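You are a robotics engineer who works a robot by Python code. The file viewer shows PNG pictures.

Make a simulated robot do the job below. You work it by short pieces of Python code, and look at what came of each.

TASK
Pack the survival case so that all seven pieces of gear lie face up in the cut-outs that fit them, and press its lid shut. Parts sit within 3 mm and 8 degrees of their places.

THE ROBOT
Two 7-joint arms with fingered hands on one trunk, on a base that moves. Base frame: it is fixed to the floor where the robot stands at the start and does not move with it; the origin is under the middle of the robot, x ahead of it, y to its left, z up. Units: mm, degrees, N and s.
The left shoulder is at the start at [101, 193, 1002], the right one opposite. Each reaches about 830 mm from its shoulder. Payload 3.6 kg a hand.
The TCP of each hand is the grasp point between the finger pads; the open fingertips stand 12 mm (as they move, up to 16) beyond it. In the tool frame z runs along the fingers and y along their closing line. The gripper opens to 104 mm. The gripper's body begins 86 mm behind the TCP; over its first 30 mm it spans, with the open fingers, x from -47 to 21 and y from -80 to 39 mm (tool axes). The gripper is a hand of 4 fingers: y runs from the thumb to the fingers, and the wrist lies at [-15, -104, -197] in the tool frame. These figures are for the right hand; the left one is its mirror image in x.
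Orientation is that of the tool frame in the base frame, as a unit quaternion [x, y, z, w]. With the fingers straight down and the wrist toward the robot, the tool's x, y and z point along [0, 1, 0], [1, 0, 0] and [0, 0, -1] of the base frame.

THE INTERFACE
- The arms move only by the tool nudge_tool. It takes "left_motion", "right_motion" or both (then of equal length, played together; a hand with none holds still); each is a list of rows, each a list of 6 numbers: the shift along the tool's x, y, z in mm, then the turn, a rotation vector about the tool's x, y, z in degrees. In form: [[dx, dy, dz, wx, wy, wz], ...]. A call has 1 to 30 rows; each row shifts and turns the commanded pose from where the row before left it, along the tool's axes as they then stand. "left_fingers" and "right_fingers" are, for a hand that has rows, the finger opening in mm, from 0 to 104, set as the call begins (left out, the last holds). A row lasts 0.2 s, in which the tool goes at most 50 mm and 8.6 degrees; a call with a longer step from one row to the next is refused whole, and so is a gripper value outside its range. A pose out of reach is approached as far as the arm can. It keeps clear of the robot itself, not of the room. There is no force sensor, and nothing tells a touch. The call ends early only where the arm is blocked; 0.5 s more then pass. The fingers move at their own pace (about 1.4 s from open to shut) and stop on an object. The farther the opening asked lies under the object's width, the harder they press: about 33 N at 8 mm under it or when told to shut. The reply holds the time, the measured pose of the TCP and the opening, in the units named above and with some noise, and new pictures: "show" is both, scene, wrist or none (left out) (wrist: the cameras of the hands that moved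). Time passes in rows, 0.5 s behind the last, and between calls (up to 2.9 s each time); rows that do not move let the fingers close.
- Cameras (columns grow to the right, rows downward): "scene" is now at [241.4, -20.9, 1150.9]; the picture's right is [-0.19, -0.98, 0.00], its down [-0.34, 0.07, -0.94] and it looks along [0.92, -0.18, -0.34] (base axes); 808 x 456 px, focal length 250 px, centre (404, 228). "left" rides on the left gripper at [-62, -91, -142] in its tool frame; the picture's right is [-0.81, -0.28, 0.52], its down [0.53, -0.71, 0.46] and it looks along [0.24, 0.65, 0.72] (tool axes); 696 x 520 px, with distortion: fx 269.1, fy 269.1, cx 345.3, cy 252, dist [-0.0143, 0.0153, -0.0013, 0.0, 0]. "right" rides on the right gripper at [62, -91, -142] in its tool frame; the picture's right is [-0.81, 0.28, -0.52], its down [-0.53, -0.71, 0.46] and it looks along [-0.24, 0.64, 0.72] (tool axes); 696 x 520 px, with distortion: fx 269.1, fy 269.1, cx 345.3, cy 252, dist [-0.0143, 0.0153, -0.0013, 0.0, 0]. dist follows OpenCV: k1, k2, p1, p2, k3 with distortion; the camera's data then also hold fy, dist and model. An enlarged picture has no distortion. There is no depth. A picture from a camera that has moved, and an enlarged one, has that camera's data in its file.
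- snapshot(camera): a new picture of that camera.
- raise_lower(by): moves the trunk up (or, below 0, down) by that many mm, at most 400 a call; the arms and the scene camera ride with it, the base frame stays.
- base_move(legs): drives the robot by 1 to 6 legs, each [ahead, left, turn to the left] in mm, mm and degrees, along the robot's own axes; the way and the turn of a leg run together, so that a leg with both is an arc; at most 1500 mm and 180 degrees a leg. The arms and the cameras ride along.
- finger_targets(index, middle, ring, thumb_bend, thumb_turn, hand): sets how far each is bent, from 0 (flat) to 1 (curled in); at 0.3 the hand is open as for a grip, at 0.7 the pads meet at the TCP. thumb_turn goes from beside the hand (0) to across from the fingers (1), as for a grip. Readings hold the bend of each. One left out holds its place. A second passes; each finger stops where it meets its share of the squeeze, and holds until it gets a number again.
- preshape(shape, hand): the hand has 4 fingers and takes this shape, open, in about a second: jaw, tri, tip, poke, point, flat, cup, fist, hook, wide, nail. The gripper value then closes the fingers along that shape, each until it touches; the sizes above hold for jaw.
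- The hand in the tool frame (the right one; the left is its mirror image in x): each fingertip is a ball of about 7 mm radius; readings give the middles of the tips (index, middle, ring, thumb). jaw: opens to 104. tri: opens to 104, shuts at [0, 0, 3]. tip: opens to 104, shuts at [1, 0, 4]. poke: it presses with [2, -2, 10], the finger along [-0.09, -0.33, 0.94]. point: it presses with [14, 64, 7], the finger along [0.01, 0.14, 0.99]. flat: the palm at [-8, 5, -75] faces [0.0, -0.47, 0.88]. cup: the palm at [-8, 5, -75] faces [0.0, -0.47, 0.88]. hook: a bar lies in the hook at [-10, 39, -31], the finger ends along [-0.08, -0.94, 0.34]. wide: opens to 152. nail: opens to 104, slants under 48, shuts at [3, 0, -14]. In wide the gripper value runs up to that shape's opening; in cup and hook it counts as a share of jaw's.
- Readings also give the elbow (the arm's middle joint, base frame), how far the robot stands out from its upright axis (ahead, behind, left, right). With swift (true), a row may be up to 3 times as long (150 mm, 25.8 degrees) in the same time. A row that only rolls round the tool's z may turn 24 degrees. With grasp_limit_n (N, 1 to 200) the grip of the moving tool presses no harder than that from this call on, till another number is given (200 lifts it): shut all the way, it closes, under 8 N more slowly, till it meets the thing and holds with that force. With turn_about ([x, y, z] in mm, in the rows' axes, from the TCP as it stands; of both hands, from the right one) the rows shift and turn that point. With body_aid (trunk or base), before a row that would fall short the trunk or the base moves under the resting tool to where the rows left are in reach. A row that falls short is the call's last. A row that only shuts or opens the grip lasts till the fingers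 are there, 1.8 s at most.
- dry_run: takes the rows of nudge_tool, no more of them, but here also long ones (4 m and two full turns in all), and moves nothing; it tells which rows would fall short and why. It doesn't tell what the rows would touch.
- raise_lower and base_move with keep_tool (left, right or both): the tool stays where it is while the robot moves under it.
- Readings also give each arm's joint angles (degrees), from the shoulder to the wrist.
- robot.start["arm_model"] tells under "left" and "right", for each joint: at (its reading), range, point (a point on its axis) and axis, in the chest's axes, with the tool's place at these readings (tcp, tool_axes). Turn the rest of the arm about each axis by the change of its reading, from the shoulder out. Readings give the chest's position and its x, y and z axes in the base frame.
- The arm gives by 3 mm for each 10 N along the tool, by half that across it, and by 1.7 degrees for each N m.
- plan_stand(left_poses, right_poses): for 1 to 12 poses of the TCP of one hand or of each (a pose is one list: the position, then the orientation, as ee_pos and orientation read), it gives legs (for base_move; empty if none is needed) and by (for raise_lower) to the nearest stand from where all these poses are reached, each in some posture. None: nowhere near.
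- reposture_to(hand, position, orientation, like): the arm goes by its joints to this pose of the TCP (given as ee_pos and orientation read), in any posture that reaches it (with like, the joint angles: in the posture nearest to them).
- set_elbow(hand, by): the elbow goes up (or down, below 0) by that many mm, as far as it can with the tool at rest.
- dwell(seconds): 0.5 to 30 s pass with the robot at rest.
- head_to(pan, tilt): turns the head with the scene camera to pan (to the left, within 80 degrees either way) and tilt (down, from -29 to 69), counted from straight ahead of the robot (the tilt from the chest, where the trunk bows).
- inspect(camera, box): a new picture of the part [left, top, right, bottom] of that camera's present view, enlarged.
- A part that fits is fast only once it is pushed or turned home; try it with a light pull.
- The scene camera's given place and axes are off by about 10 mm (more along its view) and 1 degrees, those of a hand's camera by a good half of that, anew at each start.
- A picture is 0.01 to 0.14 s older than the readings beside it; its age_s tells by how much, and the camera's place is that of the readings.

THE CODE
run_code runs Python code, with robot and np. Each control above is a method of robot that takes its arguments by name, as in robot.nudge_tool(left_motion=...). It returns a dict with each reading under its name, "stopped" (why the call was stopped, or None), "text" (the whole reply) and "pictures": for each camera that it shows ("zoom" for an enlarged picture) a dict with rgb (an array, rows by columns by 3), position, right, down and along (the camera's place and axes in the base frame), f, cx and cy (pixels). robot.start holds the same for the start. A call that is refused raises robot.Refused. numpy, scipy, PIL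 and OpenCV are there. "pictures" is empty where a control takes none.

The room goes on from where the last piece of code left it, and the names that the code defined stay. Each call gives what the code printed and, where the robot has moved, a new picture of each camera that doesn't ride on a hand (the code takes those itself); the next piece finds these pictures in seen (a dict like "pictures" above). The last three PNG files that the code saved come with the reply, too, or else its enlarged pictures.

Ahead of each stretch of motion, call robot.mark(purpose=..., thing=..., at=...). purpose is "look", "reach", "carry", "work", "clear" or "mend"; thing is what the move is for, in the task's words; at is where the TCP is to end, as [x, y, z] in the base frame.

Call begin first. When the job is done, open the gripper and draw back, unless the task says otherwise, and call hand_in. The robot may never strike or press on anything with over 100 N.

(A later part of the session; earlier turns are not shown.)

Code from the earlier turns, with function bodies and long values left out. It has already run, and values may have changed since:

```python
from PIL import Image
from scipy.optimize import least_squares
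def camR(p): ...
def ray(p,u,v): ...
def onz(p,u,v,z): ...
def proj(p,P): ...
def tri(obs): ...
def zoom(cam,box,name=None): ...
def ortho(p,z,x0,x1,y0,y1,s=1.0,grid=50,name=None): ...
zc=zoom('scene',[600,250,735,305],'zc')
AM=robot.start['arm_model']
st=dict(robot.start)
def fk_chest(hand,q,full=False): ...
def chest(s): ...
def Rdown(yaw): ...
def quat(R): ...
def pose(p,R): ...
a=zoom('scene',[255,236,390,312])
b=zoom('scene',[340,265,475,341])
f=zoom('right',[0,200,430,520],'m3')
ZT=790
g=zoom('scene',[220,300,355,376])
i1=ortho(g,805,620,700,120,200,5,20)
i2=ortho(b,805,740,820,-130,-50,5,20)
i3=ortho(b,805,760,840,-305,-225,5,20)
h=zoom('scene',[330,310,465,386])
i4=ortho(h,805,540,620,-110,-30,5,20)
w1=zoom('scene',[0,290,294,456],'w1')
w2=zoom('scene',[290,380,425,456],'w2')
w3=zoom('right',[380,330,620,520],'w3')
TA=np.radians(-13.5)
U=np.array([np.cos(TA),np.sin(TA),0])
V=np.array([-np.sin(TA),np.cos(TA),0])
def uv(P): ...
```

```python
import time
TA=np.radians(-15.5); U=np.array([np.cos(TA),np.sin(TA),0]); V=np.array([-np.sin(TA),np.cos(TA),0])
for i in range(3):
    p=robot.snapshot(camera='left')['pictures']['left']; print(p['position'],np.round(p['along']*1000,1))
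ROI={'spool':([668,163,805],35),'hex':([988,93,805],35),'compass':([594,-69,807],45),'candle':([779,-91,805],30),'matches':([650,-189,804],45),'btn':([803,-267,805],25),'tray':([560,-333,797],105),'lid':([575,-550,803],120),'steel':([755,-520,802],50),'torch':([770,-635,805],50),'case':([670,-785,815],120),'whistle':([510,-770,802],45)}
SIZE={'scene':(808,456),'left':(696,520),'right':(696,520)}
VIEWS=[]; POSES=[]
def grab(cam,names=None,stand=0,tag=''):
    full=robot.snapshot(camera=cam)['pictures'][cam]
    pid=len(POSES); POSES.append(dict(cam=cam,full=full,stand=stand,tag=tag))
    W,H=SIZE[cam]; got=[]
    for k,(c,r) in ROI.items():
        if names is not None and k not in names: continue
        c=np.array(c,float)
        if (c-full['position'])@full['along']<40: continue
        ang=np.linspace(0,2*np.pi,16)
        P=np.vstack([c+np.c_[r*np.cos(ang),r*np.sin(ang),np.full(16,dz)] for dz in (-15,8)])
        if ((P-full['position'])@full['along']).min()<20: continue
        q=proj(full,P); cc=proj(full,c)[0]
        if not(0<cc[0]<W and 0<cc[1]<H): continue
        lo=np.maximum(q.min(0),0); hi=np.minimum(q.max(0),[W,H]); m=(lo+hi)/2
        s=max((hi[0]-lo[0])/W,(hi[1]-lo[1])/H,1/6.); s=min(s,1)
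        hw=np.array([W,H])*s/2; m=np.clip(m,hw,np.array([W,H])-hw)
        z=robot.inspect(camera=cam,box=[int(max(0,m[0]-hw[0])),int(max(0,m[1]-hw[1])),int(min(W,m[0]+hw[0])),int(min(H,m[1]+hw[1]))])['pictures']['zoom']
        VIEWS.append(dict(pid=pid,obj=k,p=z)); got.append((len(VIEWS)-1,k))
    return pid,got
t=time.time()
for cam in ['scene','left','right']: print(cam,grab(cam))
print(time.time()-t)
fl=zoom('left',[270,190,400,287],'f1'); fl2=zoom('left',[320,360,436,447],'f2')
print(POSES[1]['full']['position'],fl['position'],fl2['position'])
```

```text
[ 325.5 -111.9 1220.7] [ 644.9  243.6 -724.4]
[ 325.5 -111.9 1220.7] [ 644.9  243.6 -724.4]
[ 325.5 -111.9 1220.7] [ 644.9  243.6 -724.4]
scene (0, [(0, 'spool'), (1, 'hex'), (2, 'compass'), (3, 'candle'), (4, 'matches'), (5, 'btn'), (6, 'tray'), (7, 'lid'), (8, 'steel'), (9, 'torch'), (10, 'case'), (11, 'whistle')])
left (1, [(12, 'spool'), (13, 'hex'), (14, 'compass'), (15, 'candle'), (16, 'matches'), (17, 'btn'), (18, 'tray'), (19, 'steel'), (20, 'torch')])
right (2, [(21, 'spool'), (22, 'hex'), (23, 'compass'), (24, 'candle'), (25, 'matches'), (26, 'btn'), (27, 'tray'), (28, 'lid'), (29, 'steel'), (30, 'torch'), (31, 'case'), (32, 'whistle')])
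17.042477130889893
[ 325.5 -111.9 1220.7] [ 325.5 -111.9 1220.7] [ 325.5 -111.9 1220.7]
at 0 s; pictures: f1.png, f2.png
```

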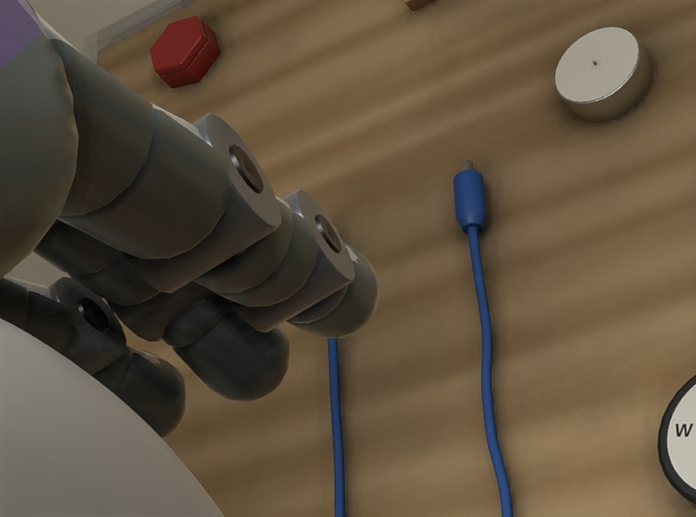

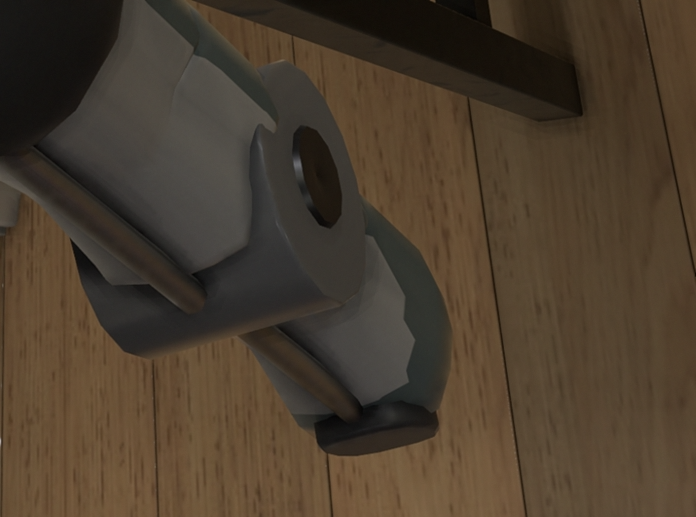

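```python
lib=r'''
import numpy as np, cv2
from scipy.spatial.transform import Rotation as Rot
from scipy.ndimage import map_coordinates, gaussian_filter
def rot2(a):
    a=np.radians(a); return np.array([[np.cos(a),-np.sin(a),0],[np.sin(a),np.cos(a),0],[0,0,1.]])
def circ(r,z=0,c=(0,0),n=40):
    a=(np.arange(n)+.5)*2*np.pi/n
    return np.c_[c[0]+r*np.cos(a),c[1]+r*np.sin(a),np.full(n,z*1.)],np.c_[-np.sin(a),np.cos(a),np.zeros(n)]
def poly(vs,z=0,n=10,m=0.12,closed=True):
    vs=np.array(vs,float);P=[];T=[]
    for i in range(len(vs) if closed else len(vs)-1):
        a,b=vs[i],vs[(i+1)%len(vs)]; t=np.linspace(m,1-m,n)[:,None]
        P.append(np.c_[a+(b-a)*t,np.full(n,z*1.)]); d=(b-a)/np.linalg.norm(b-a); T.append(np.tile([d[0],d[1],0],(n,1)))
    return np.vstack(P),np.vstack(T)
def rect(a,b,z=0,c=(0,0),n=10,m=0.12):
    return poly(np.array([[a,b],[-a,b],[-a,-b],[a,-b]])/2.+np.array(c),z,n,m)
def hexa(af,z=0,c=(0,0),yaw=0,n=6):
    a=np.radians(30+yaw+60*np.arange(6)); return poly(np.c_[np.cos(a),np.sin(a)]*af/np.sqrt(3)+np.array(c),z,n,0.2)
def cat(*L): return np.vstack([l[0] for l in L]),np.vstack([l[1] for l in L])
def place(PT,p):
    R=rot2(p[3]); return PT[0]@R.T+np.array(p[:3]),PT[1]@R.T
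def camcor(p,mount,d=None,so=None):
    """p nominal camera dict; mount: 6 (mm, deg) in camera axes; d: per-pose 6; so: stand offset (x,y,yaw)"""
    R=np.array([p['right'],p['down'],p['along']],float); u,s,vt=np.linalg.svd(R); R=u@vt
    m=np.array(mount,float)+(0 if d is None else d)
    pos=np.array(p['position'],float)+R.T@m[:3]; R=Rot.from_rotvec(np.radians(m[3:])).as_matrix().T@R
    q=dict(p); q['position']=pos; q['right'],q['down'],q['along']=R
    return q
def pj(p,P):
    c=(P-p['position'])@np.array([p['right'],p['down'],p['along']]).T
    return np.c_[c[:,0]/c[:,2]*p['f']+p['cx'],c[:,1]/c[:,2]*p.get('fy',p['f'])+p['cy']]
def find_edges(p,P,T,rng_mm,thr=2.5,mask=None):
    """returns idx, measured pixel, normal, mm per px, strength"""
    if 'sm' not in p['_c']: p['_c']['sm']=[gaussian_filter(np.sqrt(p['rgb'][...,k].astype(np.float32)*255),0.9) for k in range(3)]
    im=p['_c']['sm']; H,W=im[0].shape
    q=pj(p,P); t=pj(p,P+T*0.5)-q; t/=np.linalg.norm(t,axis=1)[:,None]; n=np.c_[-t[:,1],t[:,0]]
    sc=((P-p['position'])@p['along'])/p['f']
    out=[]
    for i in range(len(P)):
        if sc[i]<=0 or (mask is not None and not mask[i]): continue
        r=max(2.5,rng_mm/sc[i]); s=np.arange(-r-1,r+1.01,0.5)
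        if not(r+4<q[i,0]<W-r-4 and r+4<q[i,1]<H-r-4): continue
        pts=q[i][None,None]+s[None,:,None]*n[i]+np.array([-2,-1,0,1,2.])[:,None,None]*t[i]
        pr=np.stack([map_coordinates(c,[pts[...,1]-.5,pts[...,0]-.5],order=1).mean(0) for c in im],1)
        g=np.linalg.norm(pr[2:]-pr[:-2],axis=1)/np.sqrt(3); ss=s[1:-1]
        pk=[j for j in range(1,len(g)-1) if g[j]>=g[j-1] and g[j]>g[j+1] and g[j]>thr]
        if not pk: continue
        j=max(pk,key=lambda j:min(g[j],14)*(1-0.55*abs(ss[j])/r))
        o=ss[j]+0.25*(g[j-1]-g[j+1])/(g[j-1]-2*g[j]+g[j+1])
        out.append((i,*(q[i]+o*n[i]),*n[i],sc[i],g[j]))
    return np.array(out).reshape(-1,7)
'''
open('/workdir/lib1.py','w').write(lib); exec(lib)
def drawtips(p,s,hand,im=None,r=7):
    im=np.ascontiguousarray(p['rgb'].copy()) if im is None else im
    R=Rot.from_quat(s[hand+'_orientation']).as_matrix()
    for t in s[hand+'_fingertips']:
        P=R@np.array(t)+np.array(s[hand+'_ee_pos']); d=P-p['position']; 
        if d@p['along']<10: continue
        dn=d/np.linalg.norm(d); e1=np.cross(dn,[0.3,0.2,1]);e1/=np.linalg.norm(e1);e2=np.cross(dn,e1); a=np.linspace(0,2*np.pi,40)[:,None]
        q=proj(p,P+r*(np.cos(a)*e1+np.sin(a)*e2)); cv2.polylines(im,[(q*16).astype(np.int32)],True,(0,255,0),1,cv2.LINE_AA,4)
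    return im
fr=zoom('right',[300,190,430,287]); fr2=zoom('right',[270,340,386,427]); fs=zoom('scene',[330,190,500,310])
ims=[drawtips(fl,st,'left'),drawtips(fl2,st,'left'),drawtips(fr,st,'right'),drawtips(fr2,st,'right')]
Image.fromarray(np.vstack([np.hstack(ims[:2]),np.hstack(ims[2:])])).save('m1.png')
Image.fromarray(drawtips(fs,st,'left')).save('m2.png')
TIPV=[('left',fl,dict(st)),('left',fl2,dict(st)),('right',fr,dict(st)),('right',fr2,dict(st)),('scene',fs,dict(st))]
```

```text
at 0 s; pictures: m1.png, m2.png
```

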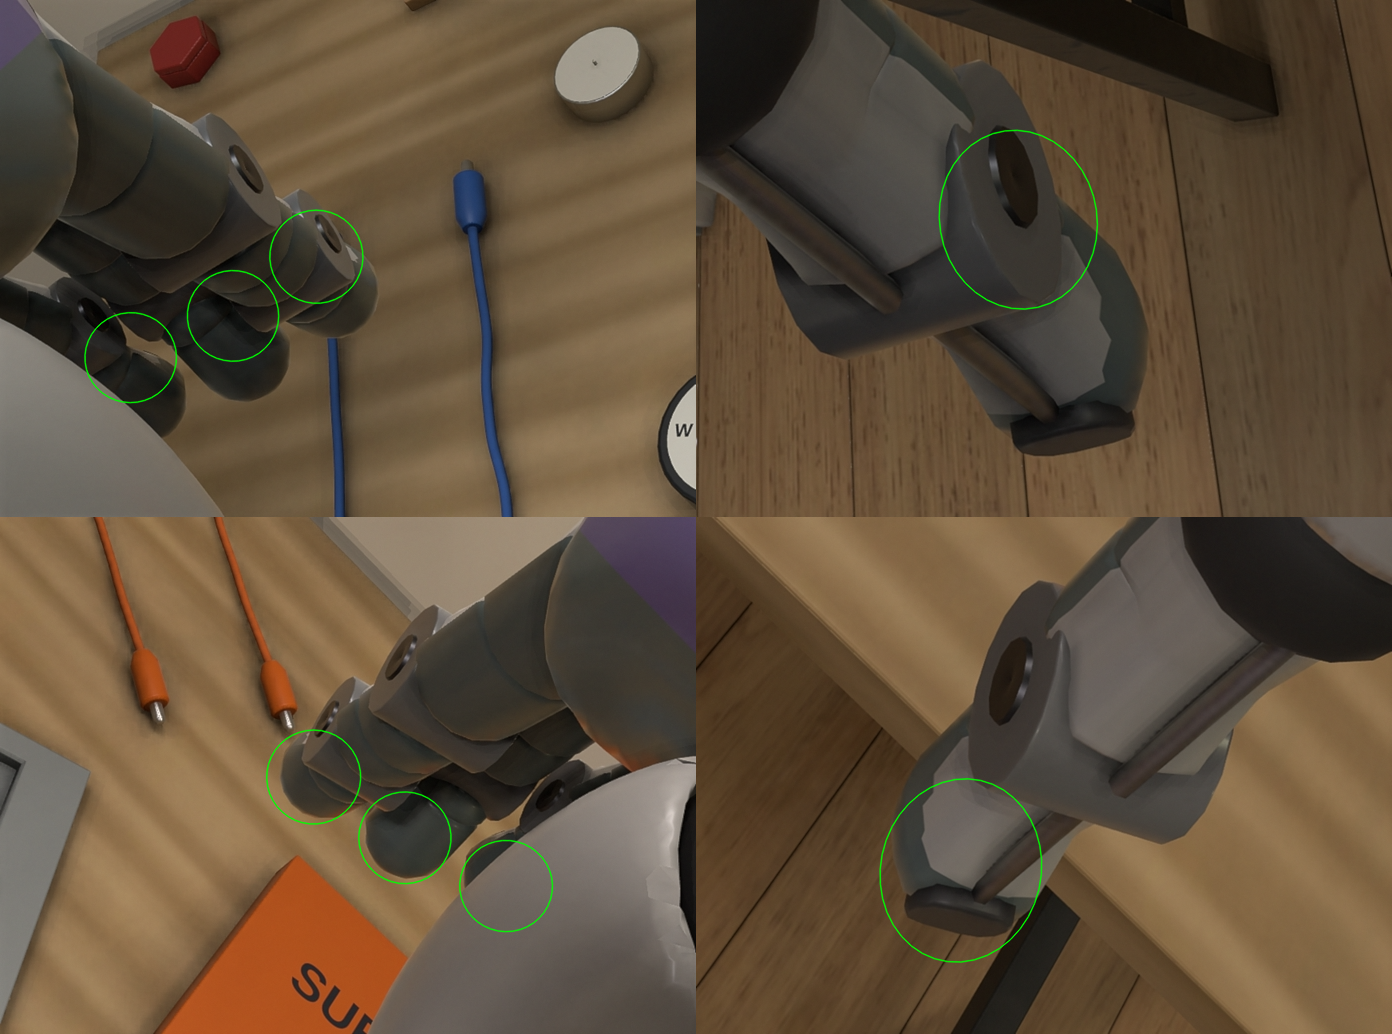

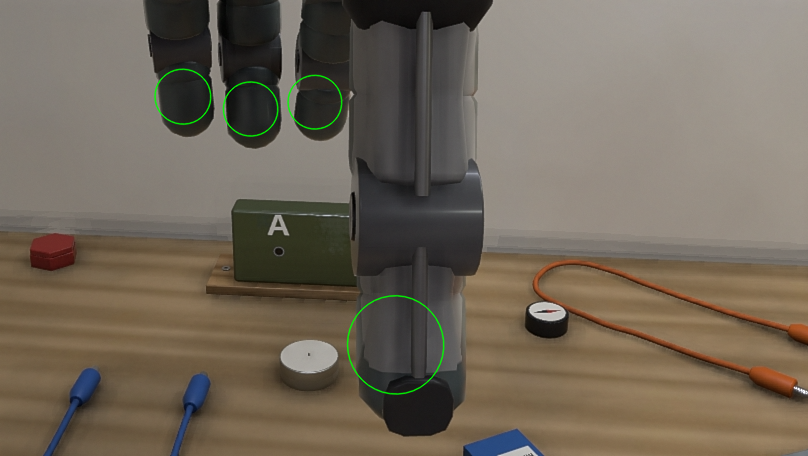

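```python
def VV(i): return VIEWS[i]['p']
ortho(VV(6),798,460,650,-410,-255,5,10,'o1')
i1=ortho(VV(4),804,610,690,-230,-150,6,10); i2=ortho(VV(11),802,470,550,-810,-730,6,10)
i3=ortho(VV(8),802,705,805,-560,-480,6,10); i4=ortho(VV(9),807,715,815,-670,-590,6,10)
Image.fromarray(np.vstack([np.hstack([i1,i2]),np.hstack([i3,i4])])).save('o2.png')
ortho(VV(7),803,470,680,-670,-430,4,20,'o3');
```

```text
at 0 s; pictures: o1.png, o2.png, o3.png
```

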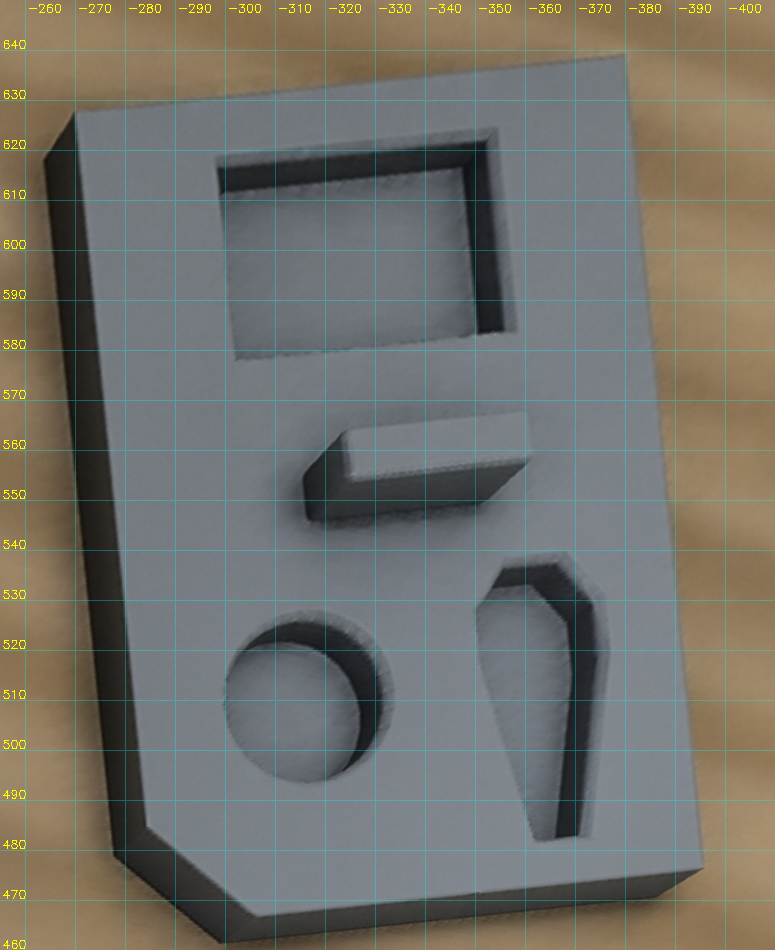

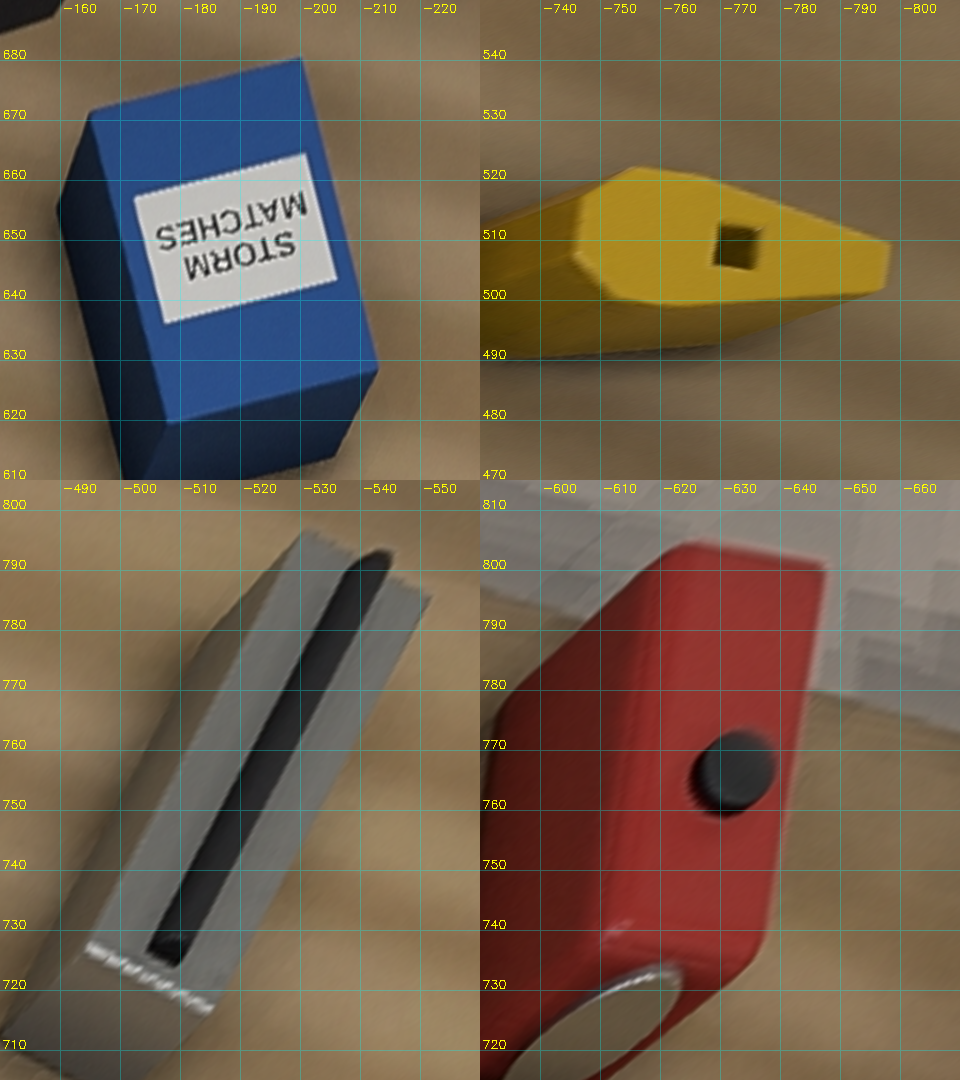

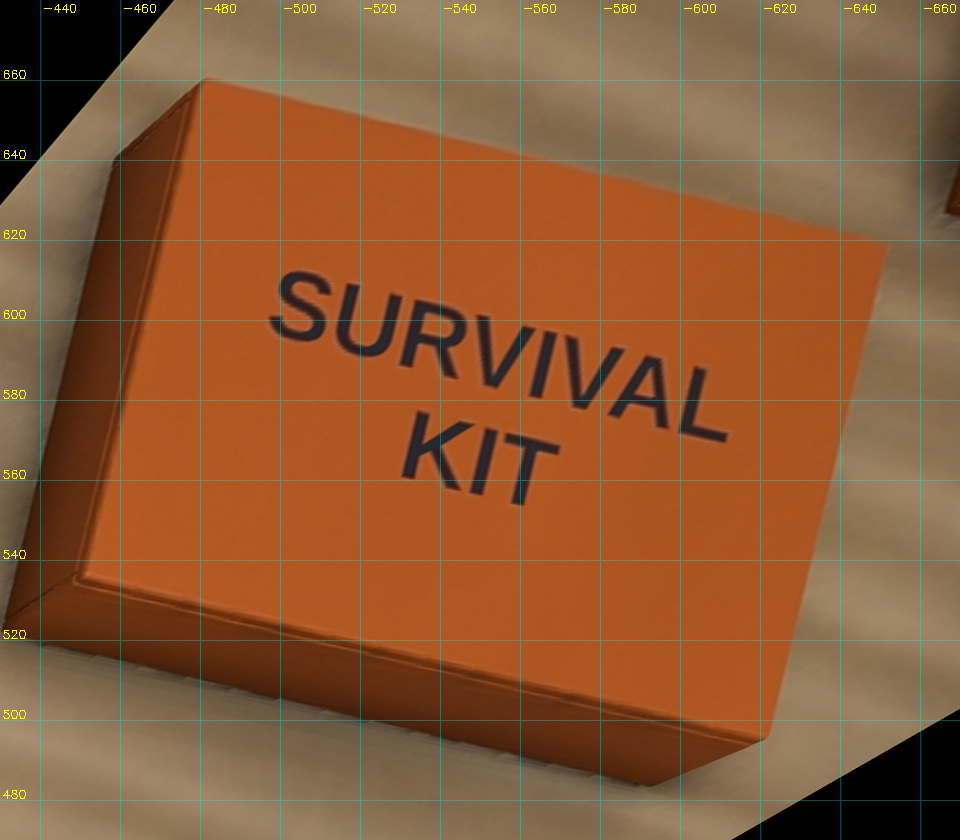

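```python
lib=r'''
X={}; PRI={}; MOD={}; EOBS={}; PTOBS=[]; DEAD=set()
def addp(k,v,sig):
    X[k]=np.array(v,float); PRI[k]=(np.array(v,float),np.ones(len(v))*np.array(sig,float))
def pcam(p,pid,x=None):
    x=x or X; P=POSES[pid]
    q=camcor(p,x['m_'+P['cam']],x.get(('d',pid)))
    so=x.get(('s',P['stand']))
    if so is not None:
        c=STANDC[P['stand']]; Rz=rot2(so[2]); q['position']=Rz@(q['position']-c)+c+np.array([so[0],so[1],0])
        for k in ('right','down','along'): q[k]=Rz@q[k]
    return q
def ensure(pid):
    if ('d',pid) not in X: addp(('d',pid),np.zeros(6),[.35,.35,.35,.08,.08,.08])
def vcam(i):
    v=VIEWS[i]; ensure(v['pid']); v['p'].setdefault('_c',{}); return pcam(v['p'],v['pid'])
def model(k,x=None):
    x=x or X; return place(MOD[k](x['sh_'+k.split('#')[0]]),x[k])
def measure(i,k=None,rng=1.5,mask=None):
    k=k or VIEWS[i]['obj']; P,T=model(k)
    if mask is None: mask=VIEWS[i].get('mask',{}).get(k)
    EOBS[(i,k)]=find_edges(vcam(i),P,T,rng,mask=mask); return len(EOBS[(i,k)])
def blocks(sel=None):
    B=[]
    for (i,k),o in EOBS.items():
        if len(o)<4 or (sel is not None and not sel(i,k)): continue
        v=VIEWS[i]; pid=v['pid']; ensure(pid); keys=['m_'+POSES[pid]['cam'],('d',pid),k,'sh_'+k.split('#')[0]]
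        if ('s',POSES[pid]['stand']) in X: keys.append(('s',POSES[pid]['stand']))
        sg=np.hypot(0.35,1.2*o[:,5])*np.sqrt(max(1,len(o)/16.))
        def f(x,o=o,v=v,k=k,pid=pid,sg=sg):
            q=pj(pcam(v['p'],pid,x),model(k,x)[0][o[:,0].astype(int)])
            return ((q-o[:,1:3])*o[:,3:5]).sum(1)*o[:,5]/sg
        B.append((keys,f,sg,(i,k)))
    for b in PTOBS: B.append(b)
    return B
def solve(it=4,free=None,sel=None,c=0.5,cov=False):
    B=blocks(sel); keys=[k for k in X if free is None or k in free]; off={};n=0
    for k in keys: off[k]=n; n+=len(X[k])
    B=[b for b in B if any(k in off for k in b[0])]
    for _ in range(it):
        H=np.zeros((n,n)); g=np.zeros(n)
        for ks,f,sg,tag in B:
            r=f(X); w=np.ones(len(r)) if sg is None else 1/(1+(r*sg/c)**2)
            idx=[];J=[]
            for k in ks:
                if k not in off: continue
                for j in range(len(X[k])):
                    X[k][j]+=1e-3; J.append((f(X)-r)/1e-3); X[k][j]-=1e-3; idx.append(off[k]+j)
            J=np.array(J).T; H[np.ix_(idx,idx)]+=J.T@(J*w[:,None]); g[idx]+=J.T@(r*w)
        for k in keys:
            m,s=PRI[k]; ii=np.arange(off[k],off[k]+len(m)); H[ii,ii]+=1/s**2; g[ii]+=(X[k]-m)/s**2
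        d=-np.linalg.solve(H,g)
        for k in keys: X[k]+=d[off[k]:off[k]+len(X[k])]
    if cov:
        sd=np.sqrt(np.diag(np.linalg.inv(H))); return {k:sd[off[k]:off[k]+len(X[k])] for k in keys}
def report(sel=None):
    print(' '.join('%s:%s %d %.2f;'%(t[0],t[1],len(sg),np.median(np.abs(f(X)*sg))) for ks,f,sg,t in blocks(sel) if sg is not None))
def addpt(p,pid,u,v,Pf,keys=(),sig=0.7):
    ensure(pid)
    def f(x):
        q=pcam(p,pid,x); P=Pf(x); return (pj(q,P[None])[0]-[u,v])*((P-q['position'])@q['along'])/q['f']/sig
    ks=['m_'+POSES[pid]['cam'],('d',pid)]+list(keys)
    if ('s',POSES[pid]['stand']) in X: ks.append(('s',POSES[pid]['stand']))
    PTOBS.append((ks,f,None,('pt',pid)))
def addtip(p,cam,s,hand,j,u,v,sig=0.8):
    P=Rot.from_quat(s[hand+'_orientation']).as_matrix()@np.array(s[hand+'_fingertips'][j])+np.array(s[hand+'_ee_pos'])
    def f(x):
        q=camcor(p,x['m_'+cam]); return (pj(q,P[None])[0]-[u,v])*((P-q['position'])@q['along'])/q['f']/sig
    PTOBS.append((['m_'+cam],f,None,('tip',cam,j)))
def overlay(i,ks=None,obs=True):
    q=vcam(i); im=np.ascontiguousarray(q['rgb'].copy())
    for k in (ks or [kk for (ii,kk) in EOBS if ii==i] or [VIEWS[i]['obj']]):
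        if k not in MOD: continue
        for a in pj(q,model(k)[0]): cv2.circle(im,(int((a[0]-.5)*16),int((a[1]-.5)*16)),20,(0,255,0),-1,cv2.LINE_AA,4)
        if obs:
            for a in EOBS.get((i,k),[]): cv2.circle(im,(int((a[1]-.5)*16),int((a[2]-.5)*16)),14,(255,0,255),-1,cv2.LINE_AA,4)
    cv2.putText(im,str(i),(4,22),0,0.8,(255,255,0),2)
    return im
def sheet(ims,name,cols=3,w=520):
    ims=[cv2.resize(im,(w,int(im.shape[0]*w/im.shape[1])),interpolation=cv2.INTER_AREA) for im in ims]
    h=max(im.shape[0] for im in ims); rows=-(-len(ims)//cols); S=np.zeros((rows*h,min(cols,len(ims))*w,3),np.uint8)
    for j,im in enumerate(ims): S[j//cols*h:j//cols*h+im.shape[0],j%cols*w:j%cols*w+w]=im
    Image.fromarray(S).save(name+'.png')
'''
open('/workdir/lib2.py','w').write(lib); exec(lib)
STANDC={0:np.zeros(3)}
addp('m_scene',np.zeros(6),[7,7,12,1,1,1]); addp('m_left',np.zeros(6),[5,5,7,.6,.6,.6]); addp('m_right',np.zeros(6),[5,5,7,.6,.6,.6])
def addobj(k,fn,pose_,shape,ssig=2,yawsig=10):
    MOD[k]=fn; addp(k,pose_,[30,30,15,yawsig]); addp('sh_'+k,shape,ssig)
addobj('spool',lambda s:cat(circ(s[0]),circ(s[1],0.3,n=16)),[668,163,805,0],[23,6],yawsig=.01)
addobj('hex',lambda s:hexa(s[0]),[988,93,805,30],[33])
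addobj('compass',lambda s:circ(s[0]),[594,-69.5,805,0],[24],yawsig=.01)
addobj('candle',lambda s:circ(s[0]),[779,-91.5,805,0],[19],yawsig=.01)
addobj('btn',lambda s:circ(s[0]),[803.5,-267,805,0],[13],yawsig=.01)
addobj('matches',lambda s:cat(rect(s[0],s[1]),rect(s[2],s[3],0.3,n=6)),[650,-189,804,14],[53.5,36,21.5,29.5])
addobj('tray',lambda s:poly([[s[0]/2,s[1]/2],[-s[0]/2,s[1]/2],[-s[0]/2,-s[1]/2],[s[0]/2-s[2],-s[1]/2],[s[0]/2,-s[1]/2+s[2]]],n=14),[552,-333,798,185.6],[163,110.5,20])
addobj('lid',lambda s:rect(s[0],s[1],n=16),[577.5,-551,803,76.3],[176.5,127])
addobj('steel',lambda s:rect(s[0],s[1]),[756.5,-521.5,802,-27.5],[78,23.5])
for j,(u,v) in enumerate([(335,296),(245,358),(143,400)]): addtip(fl,'left',st,'left',j,u,v)
for j,(u,v) in enumerate([(320,776-517),(408,835-517)]): addtip(fr,'right',st,'right',j,u,v)
for j,(u,v) in {2:(187,111),1:(254,122),0:(321,115)}.items(): addtip(fs,'scene',st,'left',j,u,v)
sheet([VV(i)['rgb'] for i in (14,15,16,17,18,13,21,22,23,24,25,26)],'m1',4,348)
```

```text
at 0 s; pictures: m1.png
```

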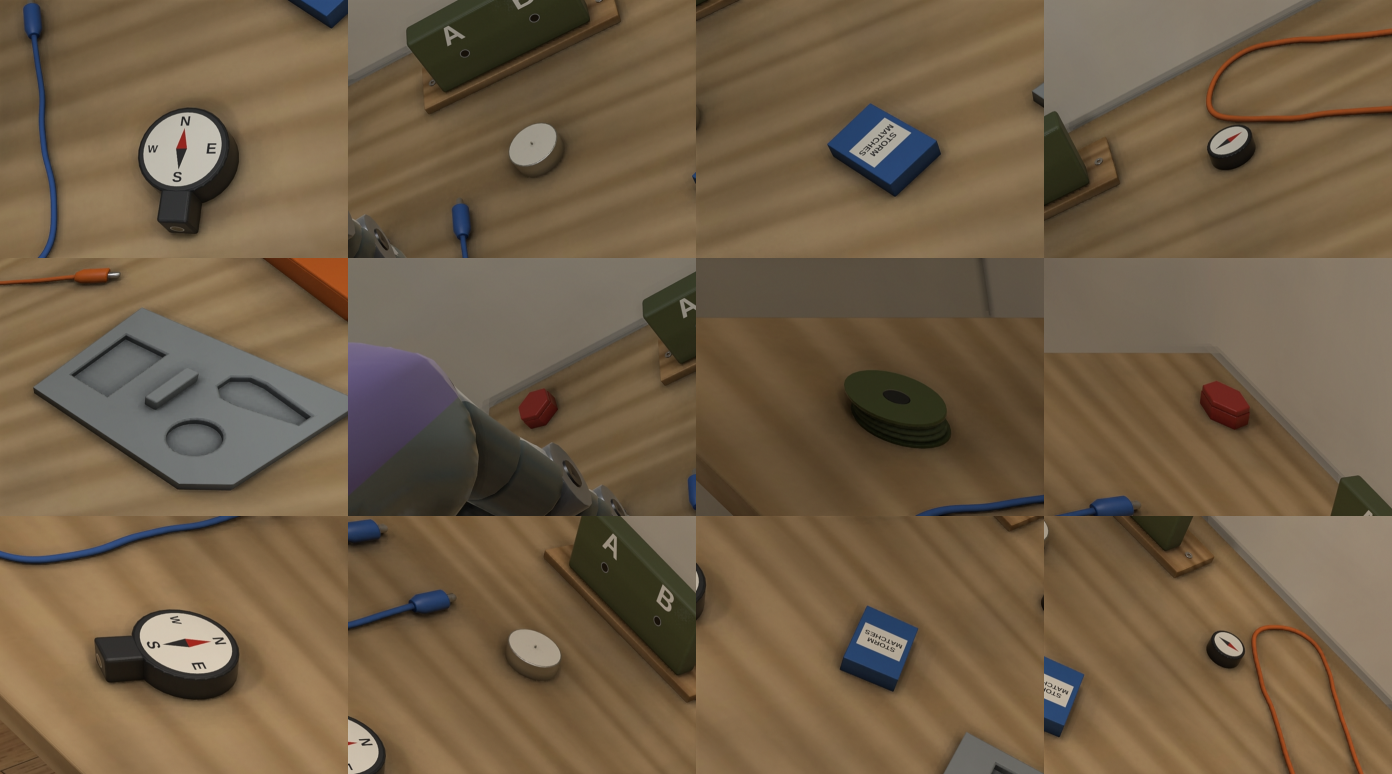

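```python
lib=r'''
def coarse(p,P,T,rng_mm):
    if 'sm' not in p['_c']: p['_c']['sm']=[gaussian_filter(np.sqrt(p['rgb'][...,k].astype(np.float32)*255),0.9) for k in range(3)]
    q=pj(p,P); t=pj(p,P+T*0.5)-q; t/=np.linalg.norm(t,axis=1)[:,None]; n=np.c_[-t[:,1],t[:,0]]
    sc=np.mean((P-p['position'])@p['along'])/p['f']; sig=max(1.0,0.45/sc)
    G=[np.gradient(gaussian_filter(c,sig)) for c in p['_c']['sm']]
    r=int(rng_mm/sc)+1; stp=max(1,int(sig/1.5)); s=np.arange(-r,r+1,stp); H,W=G[0][0].shape
    DX,DY=np.meshgrid(s,s); S=np.zeros(DX.shape)
    for a,nn in zip(q,n):
        x=np.clip((a[0]+DX).astype(int),0,W-1); y=np.clip((a[1]+DY).astype(int),0,H-1)
        g=np.sqrt(sum((gx[y,x]*nn[0]+gy[y,x]*nn[1])**2 for gy,gx in G)/3)*sig
        S+=np.minimum(g,25)**0.8
    j=np.unravel_index(S.argmax(),S.shape); return np.array([DX[j],DY[j]]),sc,S.max()/len(q)
def track(i,k=None,rng=10,fine=1.3,mask=None):
    k=k or VIEWS[i]['obj']; P,T=model(k); q=vcam(i)
    if mask is None: mask=VIEWS[i].get('mask',{}).get(k)
    m=np.ones(len(P),bool) if mask is None else mask
    d,sc,s=coarse(q,P[m],T[m],rng); q['cx']=q['cx']+d[0]; q['cy']=q['cy']+d[1]
    EOBS[(i,k)]=find_edges(q,P,T,fine,mask=mask); return np.round(d*sc,1).tolist(),round(s,1),len(EOBS[(i,k)])
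def show(ks=None,sd=None):
    for k in ks or [k for k in X if isinstance(k,str) and not k.startswith('sh_')]:
        print(k,np.round(X[k],2).tolist(),'' if 'sh_'+k.split('#')[0] not in X else np.round(X['sh_'+k.split('#')[0]],1).tolist(),'' if sd is None or k not in sd else '+-'+str(np.round(sd[k],2).tolist()))
'''
open('/workdir/lib3.py','w').write(lib); exec(lib)
use=[0,1,2,3,4,5,6,7,8,13,14,15,16,17,18,19,21,22,23,24,25,26,27]
for i in use: print(i,VIEWS[i]['obj'],track(i,rng=3 if i<12 else 25))
solve(6,c=2)
for r_ in (1.5,1.0):
    for i in use: measure(i,rng=r_)
    sd=solve(4,cov=True)
report(); show(sd=sd)
sheet([overlay(i) for i in (0,1,6,7,8,13,14,18,19,21,22,27)],'m1',3,520)
```

```text
0 spool ([-0.3, 0.3], np.float64(5.3), 56)
1 hex ([1.1, 0.0], np.float64(4.5), 36)
2 compass ([0.3, -0.3], np.float64(13.1), 40)
3 candle ([0.4, 0.0], np.float64(8.7), 40)
4 matches ([0.4, 0.4], np.float64(9.6), 64)
5 btn ([0.5, 0.5], np.float64(13.0), 40)
6 tray ([0.4, 0.4], np.float64(7.3), 70)
7 lid ([0.0, 0.0], np.float64(5.6), 64)
8 steel ([0.9, -0.9], np.float64(4.2), 40)
13 hex ([10.2, 17.5], np.float64(4.1), 36)
14 compass ([5.4, 13.2], np.float64(11.3), 40)
15 candle ([7.1, 12.2], np.float64(9.1), 40)
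16 matches ([7.7, 9.9], np.float64(8.1), 64)
17 btn ([9.0, 10.0], np.float64(13.1), 40)
18 tray ([19.8, 14.5], np.float64(4.7), 50)
19 steel ([2.7, 9.4], np.float64(4.8), 24)
21 spool ([13.5, 8.7], np.float64(3.9), 47)
22 hex ([6.5, 10.4], np.float64(4.3), 36)
23 compass ([4.3, -0.9], np.float64(10.8), 40)
24 candle ([6.5, 3.4], np.float64(8.6), 40)
25 matches ([5.5, -0.3], np.float64(8.6), 64)
26 btn ([5.4, 1.3], np.float64(12.9), 40)
27 tray ([5.2, -4.5], np.float64(5.5), 57)
0:spool 56 0.14; 1:hex 36 0.17; 2:compass 40 0.03; 3:candle 40 0.08; 4:matches 64 0.05; 5:btn 40 0.09; 6:tray 70 0.06; 7:lid 64 0.06; 8:steel 40 0.29; 13:hex 36 0.15; 14:compass 40 0.03; 15:candle 40 0.12; 16:matches 64 0.07; 17:btn 40 0.06; 18:tray 69 0.14; 19:steel 30 0.02; 21:spool 56 0.06; 22:hex 36 0.14; 23:compass 40 0.08; 24:candle 40 0.16; 25:matches 64 0.06; 26:btn 40 0.05; 27:tray 70 0.14;
m_scene [-3.11, -5.62, 2.77, -0.45, 0.29, -0.3]  +-[1.39, 0.97, 1.46, 0.2, 0.3, 0.18]
m_left [-1.06, -3.07, 7.79, 0.89, -0.51, -0.09]  +-[1.05, 0.96, 1.46, 0.23, 0.25, 0.19]
m_right [1.63, 0.47, -6.22, -0.01, -0.71, 0.18]  +-[1.14, 1.05, 1.96, 0.25, 0.23, 0.18]
spool [664.4, 160.48, 809.2, -0.0] [22.4, 5.9] +-[2.94, 2.51, 2.89, 0.01]
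hex [972.76, 88.5, 809.88, 29.6] [32.7] +-[4.81, 3.35, 3.2, 2.09]
compass [586.28, -68.28, 816.09, -0.0] [23.4] +-[1.91, 1.14, 1.8, 0.01]
candle [773.31, -91.26, 809.54, -0.0] [18.7] +-[2.79, 1.85, 2.21, 0.01]
btn [798.99, -265.82, 808.6, -0.0] [12.8] +-[3.01, 1.95, 2.21, 0.01]
matches [645.99, -187.13, 809.89, 14.29] [52.6, 36.2, 21.3, 29.3] +-[2.14, 1.31, 1.81, 0.57]
tray [548.3, -328.88, 805.63, 185.91] [160.4, 109.1, 20.1] +-[2.09, 1.19, 1.77, 0.33]
lid [577.03, -549.85, 807.69, 76.89] [177.1, 126.5] +-[4.14, 5.0, 4.01, 0.47]
steel [753.02, -513.81, 808.14, -27.85] [77.4, 16.2] +-[3.9, 3.25, 3.04, 0.5]
at 0 s; pictures: m1.png
```

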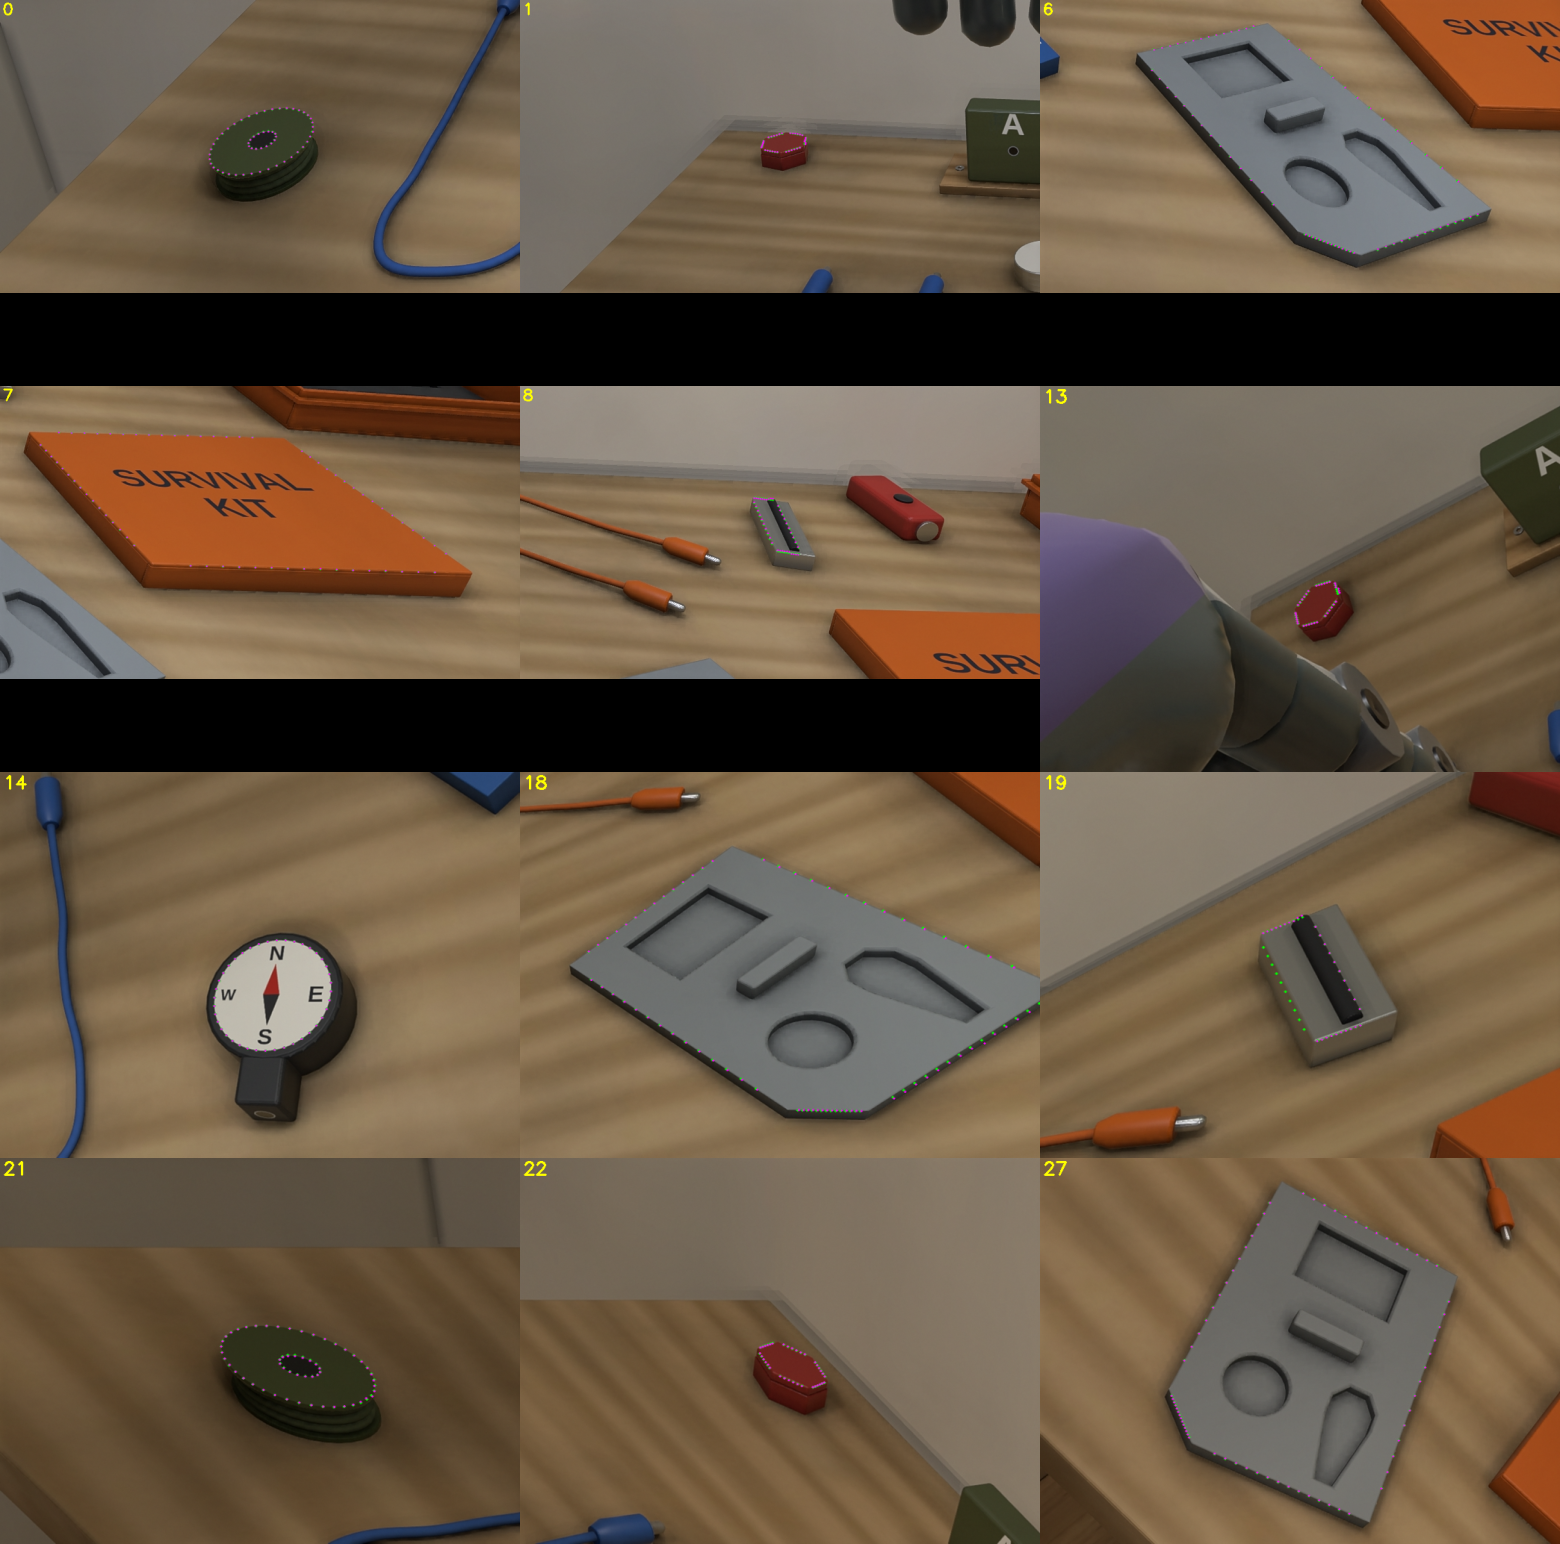

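```python
for k in [(8,'steel'),(19,'steel')]: EOBS.pop(k)
sd=solve(4,cov=True); show(['m_scene','m_left','m_right','spool','hex'],sd)
lib=r'''
from scipy.spatial.transform import Slerp
def Rtool(yaw,tilt=0,tx=0):
    """yaw: heading of tool y; tilt: about tool y (deg); tx about tool x"""
    return Rdown(yaw)@Rot.from_euler('y',tilt,degrees=True).as_matrix()@Rot.from_euler('x',tx,degrees=True).as_matrix()
def cur(h,s=None):
    s=s or st; return np.array(s[h+'_ee_pos'],float),Rot.from_quat(s[h+'_orientation']).as_matrix()
def chest_at(stand,s=None):
    s=s or st; c,C=chest(s); b=s['robot x, y, heading']
    c0=rot2(-b[2])@(c-np.array([b[0],b[1],0])); C0=rot2(-b[2])@C
    return rot2(stand[2])@c0+np.array([stand[0],stand[1],0]),rot2(stand[2])@C0
def ik(h,p,R,cC,q0,wq=0.0):
    c,C=cC; pt=C.T@(np.array(p)-c); Rt=C.T@R; rg=np.array(AM[h]['range']); mid=rg.mean(1); hw=(rg[:,1]-rg[:,0])/2
    def f(q):
        a,A=fk_chest(h,q); return np.r_[a-pt,300*Rot.from_matrix(A@Rt.T).as_rotvec(),0.6*((q-mid)/hw)**3,wq*(q-q0)]
    r=least_squares(f,np.clip(q0,rg[:,0]+1,rg[:,1]-1),bounds=(rg[:,0],rg[:,1]),max_nfev=60)
    a,A,P=fk_chest(h,r.x,True)
    return r.x,np.linalg.norm(r.fun[:6]),np.min(np.minimum(r.x-rg[:,0],rg[:,1]-r.x)),C@P[3]+c
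def chk(h,p,R,stand=None,name=''):
    cC=chest(st) if stand is None else chest_at(stand)
    q,e,m,el=ik(h,p,R,cC,np.array([90,45,0,80,90,-50,30.]))
    print(name,h,'err %.1f margin %.0f'%(e,m),np.round(q).astype(int),'elbow',np.round(el).astype(int))
    return q
def path_rows(p0,R0,wps,vmax=45,wmax=7.8,ease=True,n=None):
    """wps: list of (p,R); corners rounded; returns rows"""
    Ps=[np.array(p0,float)]+[np.array(w[0],float) for w in wps]; Rs=[R0]+[w[1] for w in wps]
    c=[0]
    for i in range(1,len(Ps)):
        c.append(c[-1]+max(np.linalg.norm(Ps[i]-Ps[i-1])/vmax,np.degrees(Rot.from_matrix(Rs[i-1].T@Rs[i]).magnitude())/wmax,1e-3))
    c=np.array(c); L=c[-1]
    N=n or max(1,int(np.ceil(L+(1.2 if ease and L>1 else 0))))
    w=np.ones(N)
    if ease and N>=3: w[0]=0.5; w[-1]=0.3 if N>3 else .5
    t=np.cumsum(w)/w.sum()*L; t[-1]=L
    sl=Slerp(c,Rot.from_matrix(Rs)); rows=[]; p,R=Ps[0],R0
    for x in t:
        pn=np.array([np.interp(x,c,[a[k] for a in Ps]) for k in range(3)]); Rn=sl(min(x,L)).as_matrix()
        rows.append([float(a) for a in np.r_[R.T@(pn-p),np.degrees(Rot.from_matrix(R.T@Rn).as_rotvec())]]); p,R=pn,Rn
    return rows
def tstand(u,v,hd=-15.5): P=u*U+v*V; return [P[0],P[1],hd]
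'''
open('/workdir/lib4.py','w').write(lib); exec(lib)
print('hex',uv(X['hex'][:3]),'spool',uv(X['spool'][:3]))
for A in [tstand(300,200),tstand(330,230),tstand(330,150)]:
    print(np.round(A))
    chk('left',[973,88,806],Rtool(-90,20),A,'hex'); chk('left',[973,88,806],Rtool(-90,-20),A,'hex-')
    for y in (30,60): chk('right',[664,160,806],Rtool(y),A,'spool')
print(Rtool(-90,20).round(2).tolist())
p0,R0_=cur('right'); r=robot.dry_run(right_motion=path_rows(p0,R0_,[([560,-200,900],Rtool(30))])); print(r)
```

```text
m_scene [-3.17, -5.7, 2.67, -0.47, 0.31, -0.3]  +-[1.42, 0.98, 1.47, 0.21, 0.3, 0.18]
m_left [-1.11, -3.21, 7.53, 0.85, -0.49, -0.06]  +-[1.06, 0.97, 1.5, 0.24, 0.25, 0.19]
m_right [1.8, 0.38, -6.17, -0.02, -0.75, 0.17]  +-[1.15, 1.06, 1.96, 0.25, 0.23, 0.18]
spool [663.31, 159.91, 809.95, -0.0] [22.3, 5.9] +-[3.06, 2.57, 2.96, 0.01]
hex [970.86, 87.99, 810.56, 29.53] [32.6] +-[5.06, 3.41, 3.28, 2.08]
hex [912.  344.2 810.6] spool [596.5 331.4 809.9]
[343. 113. -16.]
hex left err 0.0 margin 45 [ 99  46 -51  99  77 -69 -37] elbow [756 413 905]
hex- left err 0.0 margin 25 [116  30 -66  51 111 -90 -47] elbow [799 326 956]
spool right err 0.0 margin 6 [130   3 -91 138  54 -88  91] elbow [ 697 -170 1015]
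spool right err 0.0 margin 9 [119  12 -83 135  60 -74  48] elbow [ 678 -219  958]
[379. 133. -16.]
hex left err 0.0 margin 36 [102  47 -57 108  75 -67 -28] elbow [793 440 914]
hex- left err 0.0 margin 30 [113  34 -65  67 111 -85 -38] elbow [829 369 944]
spool right err 8.7 margin 0 [131   2 -90 144  56 -92  96] elbow [ 734 -147 1017]
spool right err 0.1 margin 0 [120  15 -84 144  59 -76  55] elbow [ 710 -211  962]
[358.  56. -16.]
hex left err 0.0 margin 39 [ 94  55 -46 105  82 -68 -41] elbow [742 404 909]
hex- left err 0.0 margin 25 [115  41 -67  61 115 -90 -47] elbow [799 325 955]
spool right err 0.0 margin 13 [133 -10 -92 130  56 -88  97] elbow [ 719 -158 1030]
spool right err 0.0 margin 14 [119   0 -85 130  57 -77  55] elbow [ 713 -210  957]
[[0.94, 0.0, 0.34], [0.0, -1.0, 0.0], [0.34, 0.0, -0.94]]
{'stopped': None, 'text': 'every row is in reach\nright fingertips at the last pose, as now bent (base frame): [[607.0, -167.0, 897.0], [617.0, -181.0, 896.0], [625.0, -196.0, 900.0], [509.0, -230.0, 898.0]]', 'every row is in reach': '', 'right fingertips at the last pose, as now bent (base frame)': [[607.0, -167.0, 897.0], [617.0, -181.0, 896.0], [625.0, -196.0, 900.0], [509.0, -230.0, 898.0]], 'pictures': {}}
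at 0 s; pictures: scene
```

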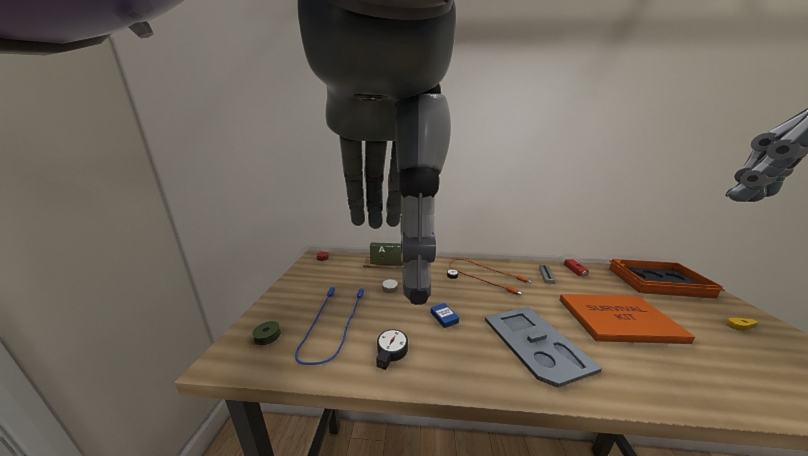

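```python
def upd(r,quiet=False):
    global st
    if r.get('stopped'): print('STOPPED:',r['stopped'])
    st={**st,**{k:v for k,v in r.items() if k not in('pictures',)}}
    if not quiet:
        for h in ('left','right'):
            R=cur(h)[1]; print(h,st[h+'_ee_pos'],'yaw %.1f'%np.degrees(np.arctan2(R[1,1],R[0,1])),'z',np.round(R[:,2],3).tolist(),'open',st[h+'_opening'],'q',st[h+'_joint angles'],'el',st[h+'_elbow'])
        print('t',st['time_s'],'base',st['robot x, y, heading'],'chest',st['chest position'],st['chest axes'][0],'out',st['stands out'])
    return r
robot.mark(purpose='reach',thing='spool and hex tin',at=[664,160,806])
r=upd(robot.raise_lower(by=120)); print(r['text'])
```

```text
left [416.2, -49.0, 1197.9] yaw 0.0 z [0.0, 0.003, -1.0] open 103.8 q [149.7, 10.6, -63.9, 100.1, 84.8, -115.5, 86.2] el [347.2, 223.5, 1271.6]
right [343.6, -366.5, 1229.5] yaw -0.0 z [-0.001, -0.001, -1.0] open 103.8 q [52.2, 106.7, 34.0, 108.4, 110.7, -100.1, 27.5] el [66.1, -487.0, 1221.2]
t 2.0 base [-3.0, -0.6, -0.1] chest [63.1, -0.1, 1125.5] [0.8496, 0.0, -0.5274] out [493.0, 274.0, 286.0, 559.0]
time_s: 2.0
left_ee_pos: [416.2, -49.0, 1197.9]
left_orientation: [0.707, 0.707, 0.001, -0.001]
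left_opening: 103.8
left_shape: jaw
left_bend: [0.3, 0.3, 0.3, 0.3, 0.97]
left_fingertips: [[-5.8, 58.8, 2.6], [10.9, 59.6, 3.7], [27.9, 60.7, -0.3], [0.0, -59.3, 2.5]]
left_joint angles: [149.7, 10.6, -63.9, 100.1, 84.8, -115.5, 86.2]
left_elbow: [347.2, 223.5, 1271.6]
right_ee_pos: [343.6, -366.5, 1229.5]
right_orientation: [0.707, 0.707, -0.001, 0.0]
right_opening: 103.8
right_shape: jaw
right_bend: [0.3, 0.3, 0.3, 0.3, 0.97]
right_fingertips: [[6.1, 58.5, 3.6], [-11.4, 59.2, 4.0], [-28.3, 59.0, 0.1], [0.0, -59.2, 1.9]]
right_joint angles: [52.2, 106.7, 34.0, 108.4, 110.7, -100.1, 27.5]
right_elbow: [66.1, -487.0, 1221.2]
trunk travel left (down, up): [-349.0, 187.0]
robot x, y, heading: [-3.0, -0.6, -0.1]
stands out: [493.0, 274.0, 286.0, 559.0]
chest position: [63.1, -0.1, 1125.5]
chest axes: [[0.8496, 0.0, -0.5274], [0.0, 1.0, 0.0], [0.5274, 0.0, 0.8496]]
head pan, tilt: [-11.2, 20.1]
at 2 s; pictures: scene
```

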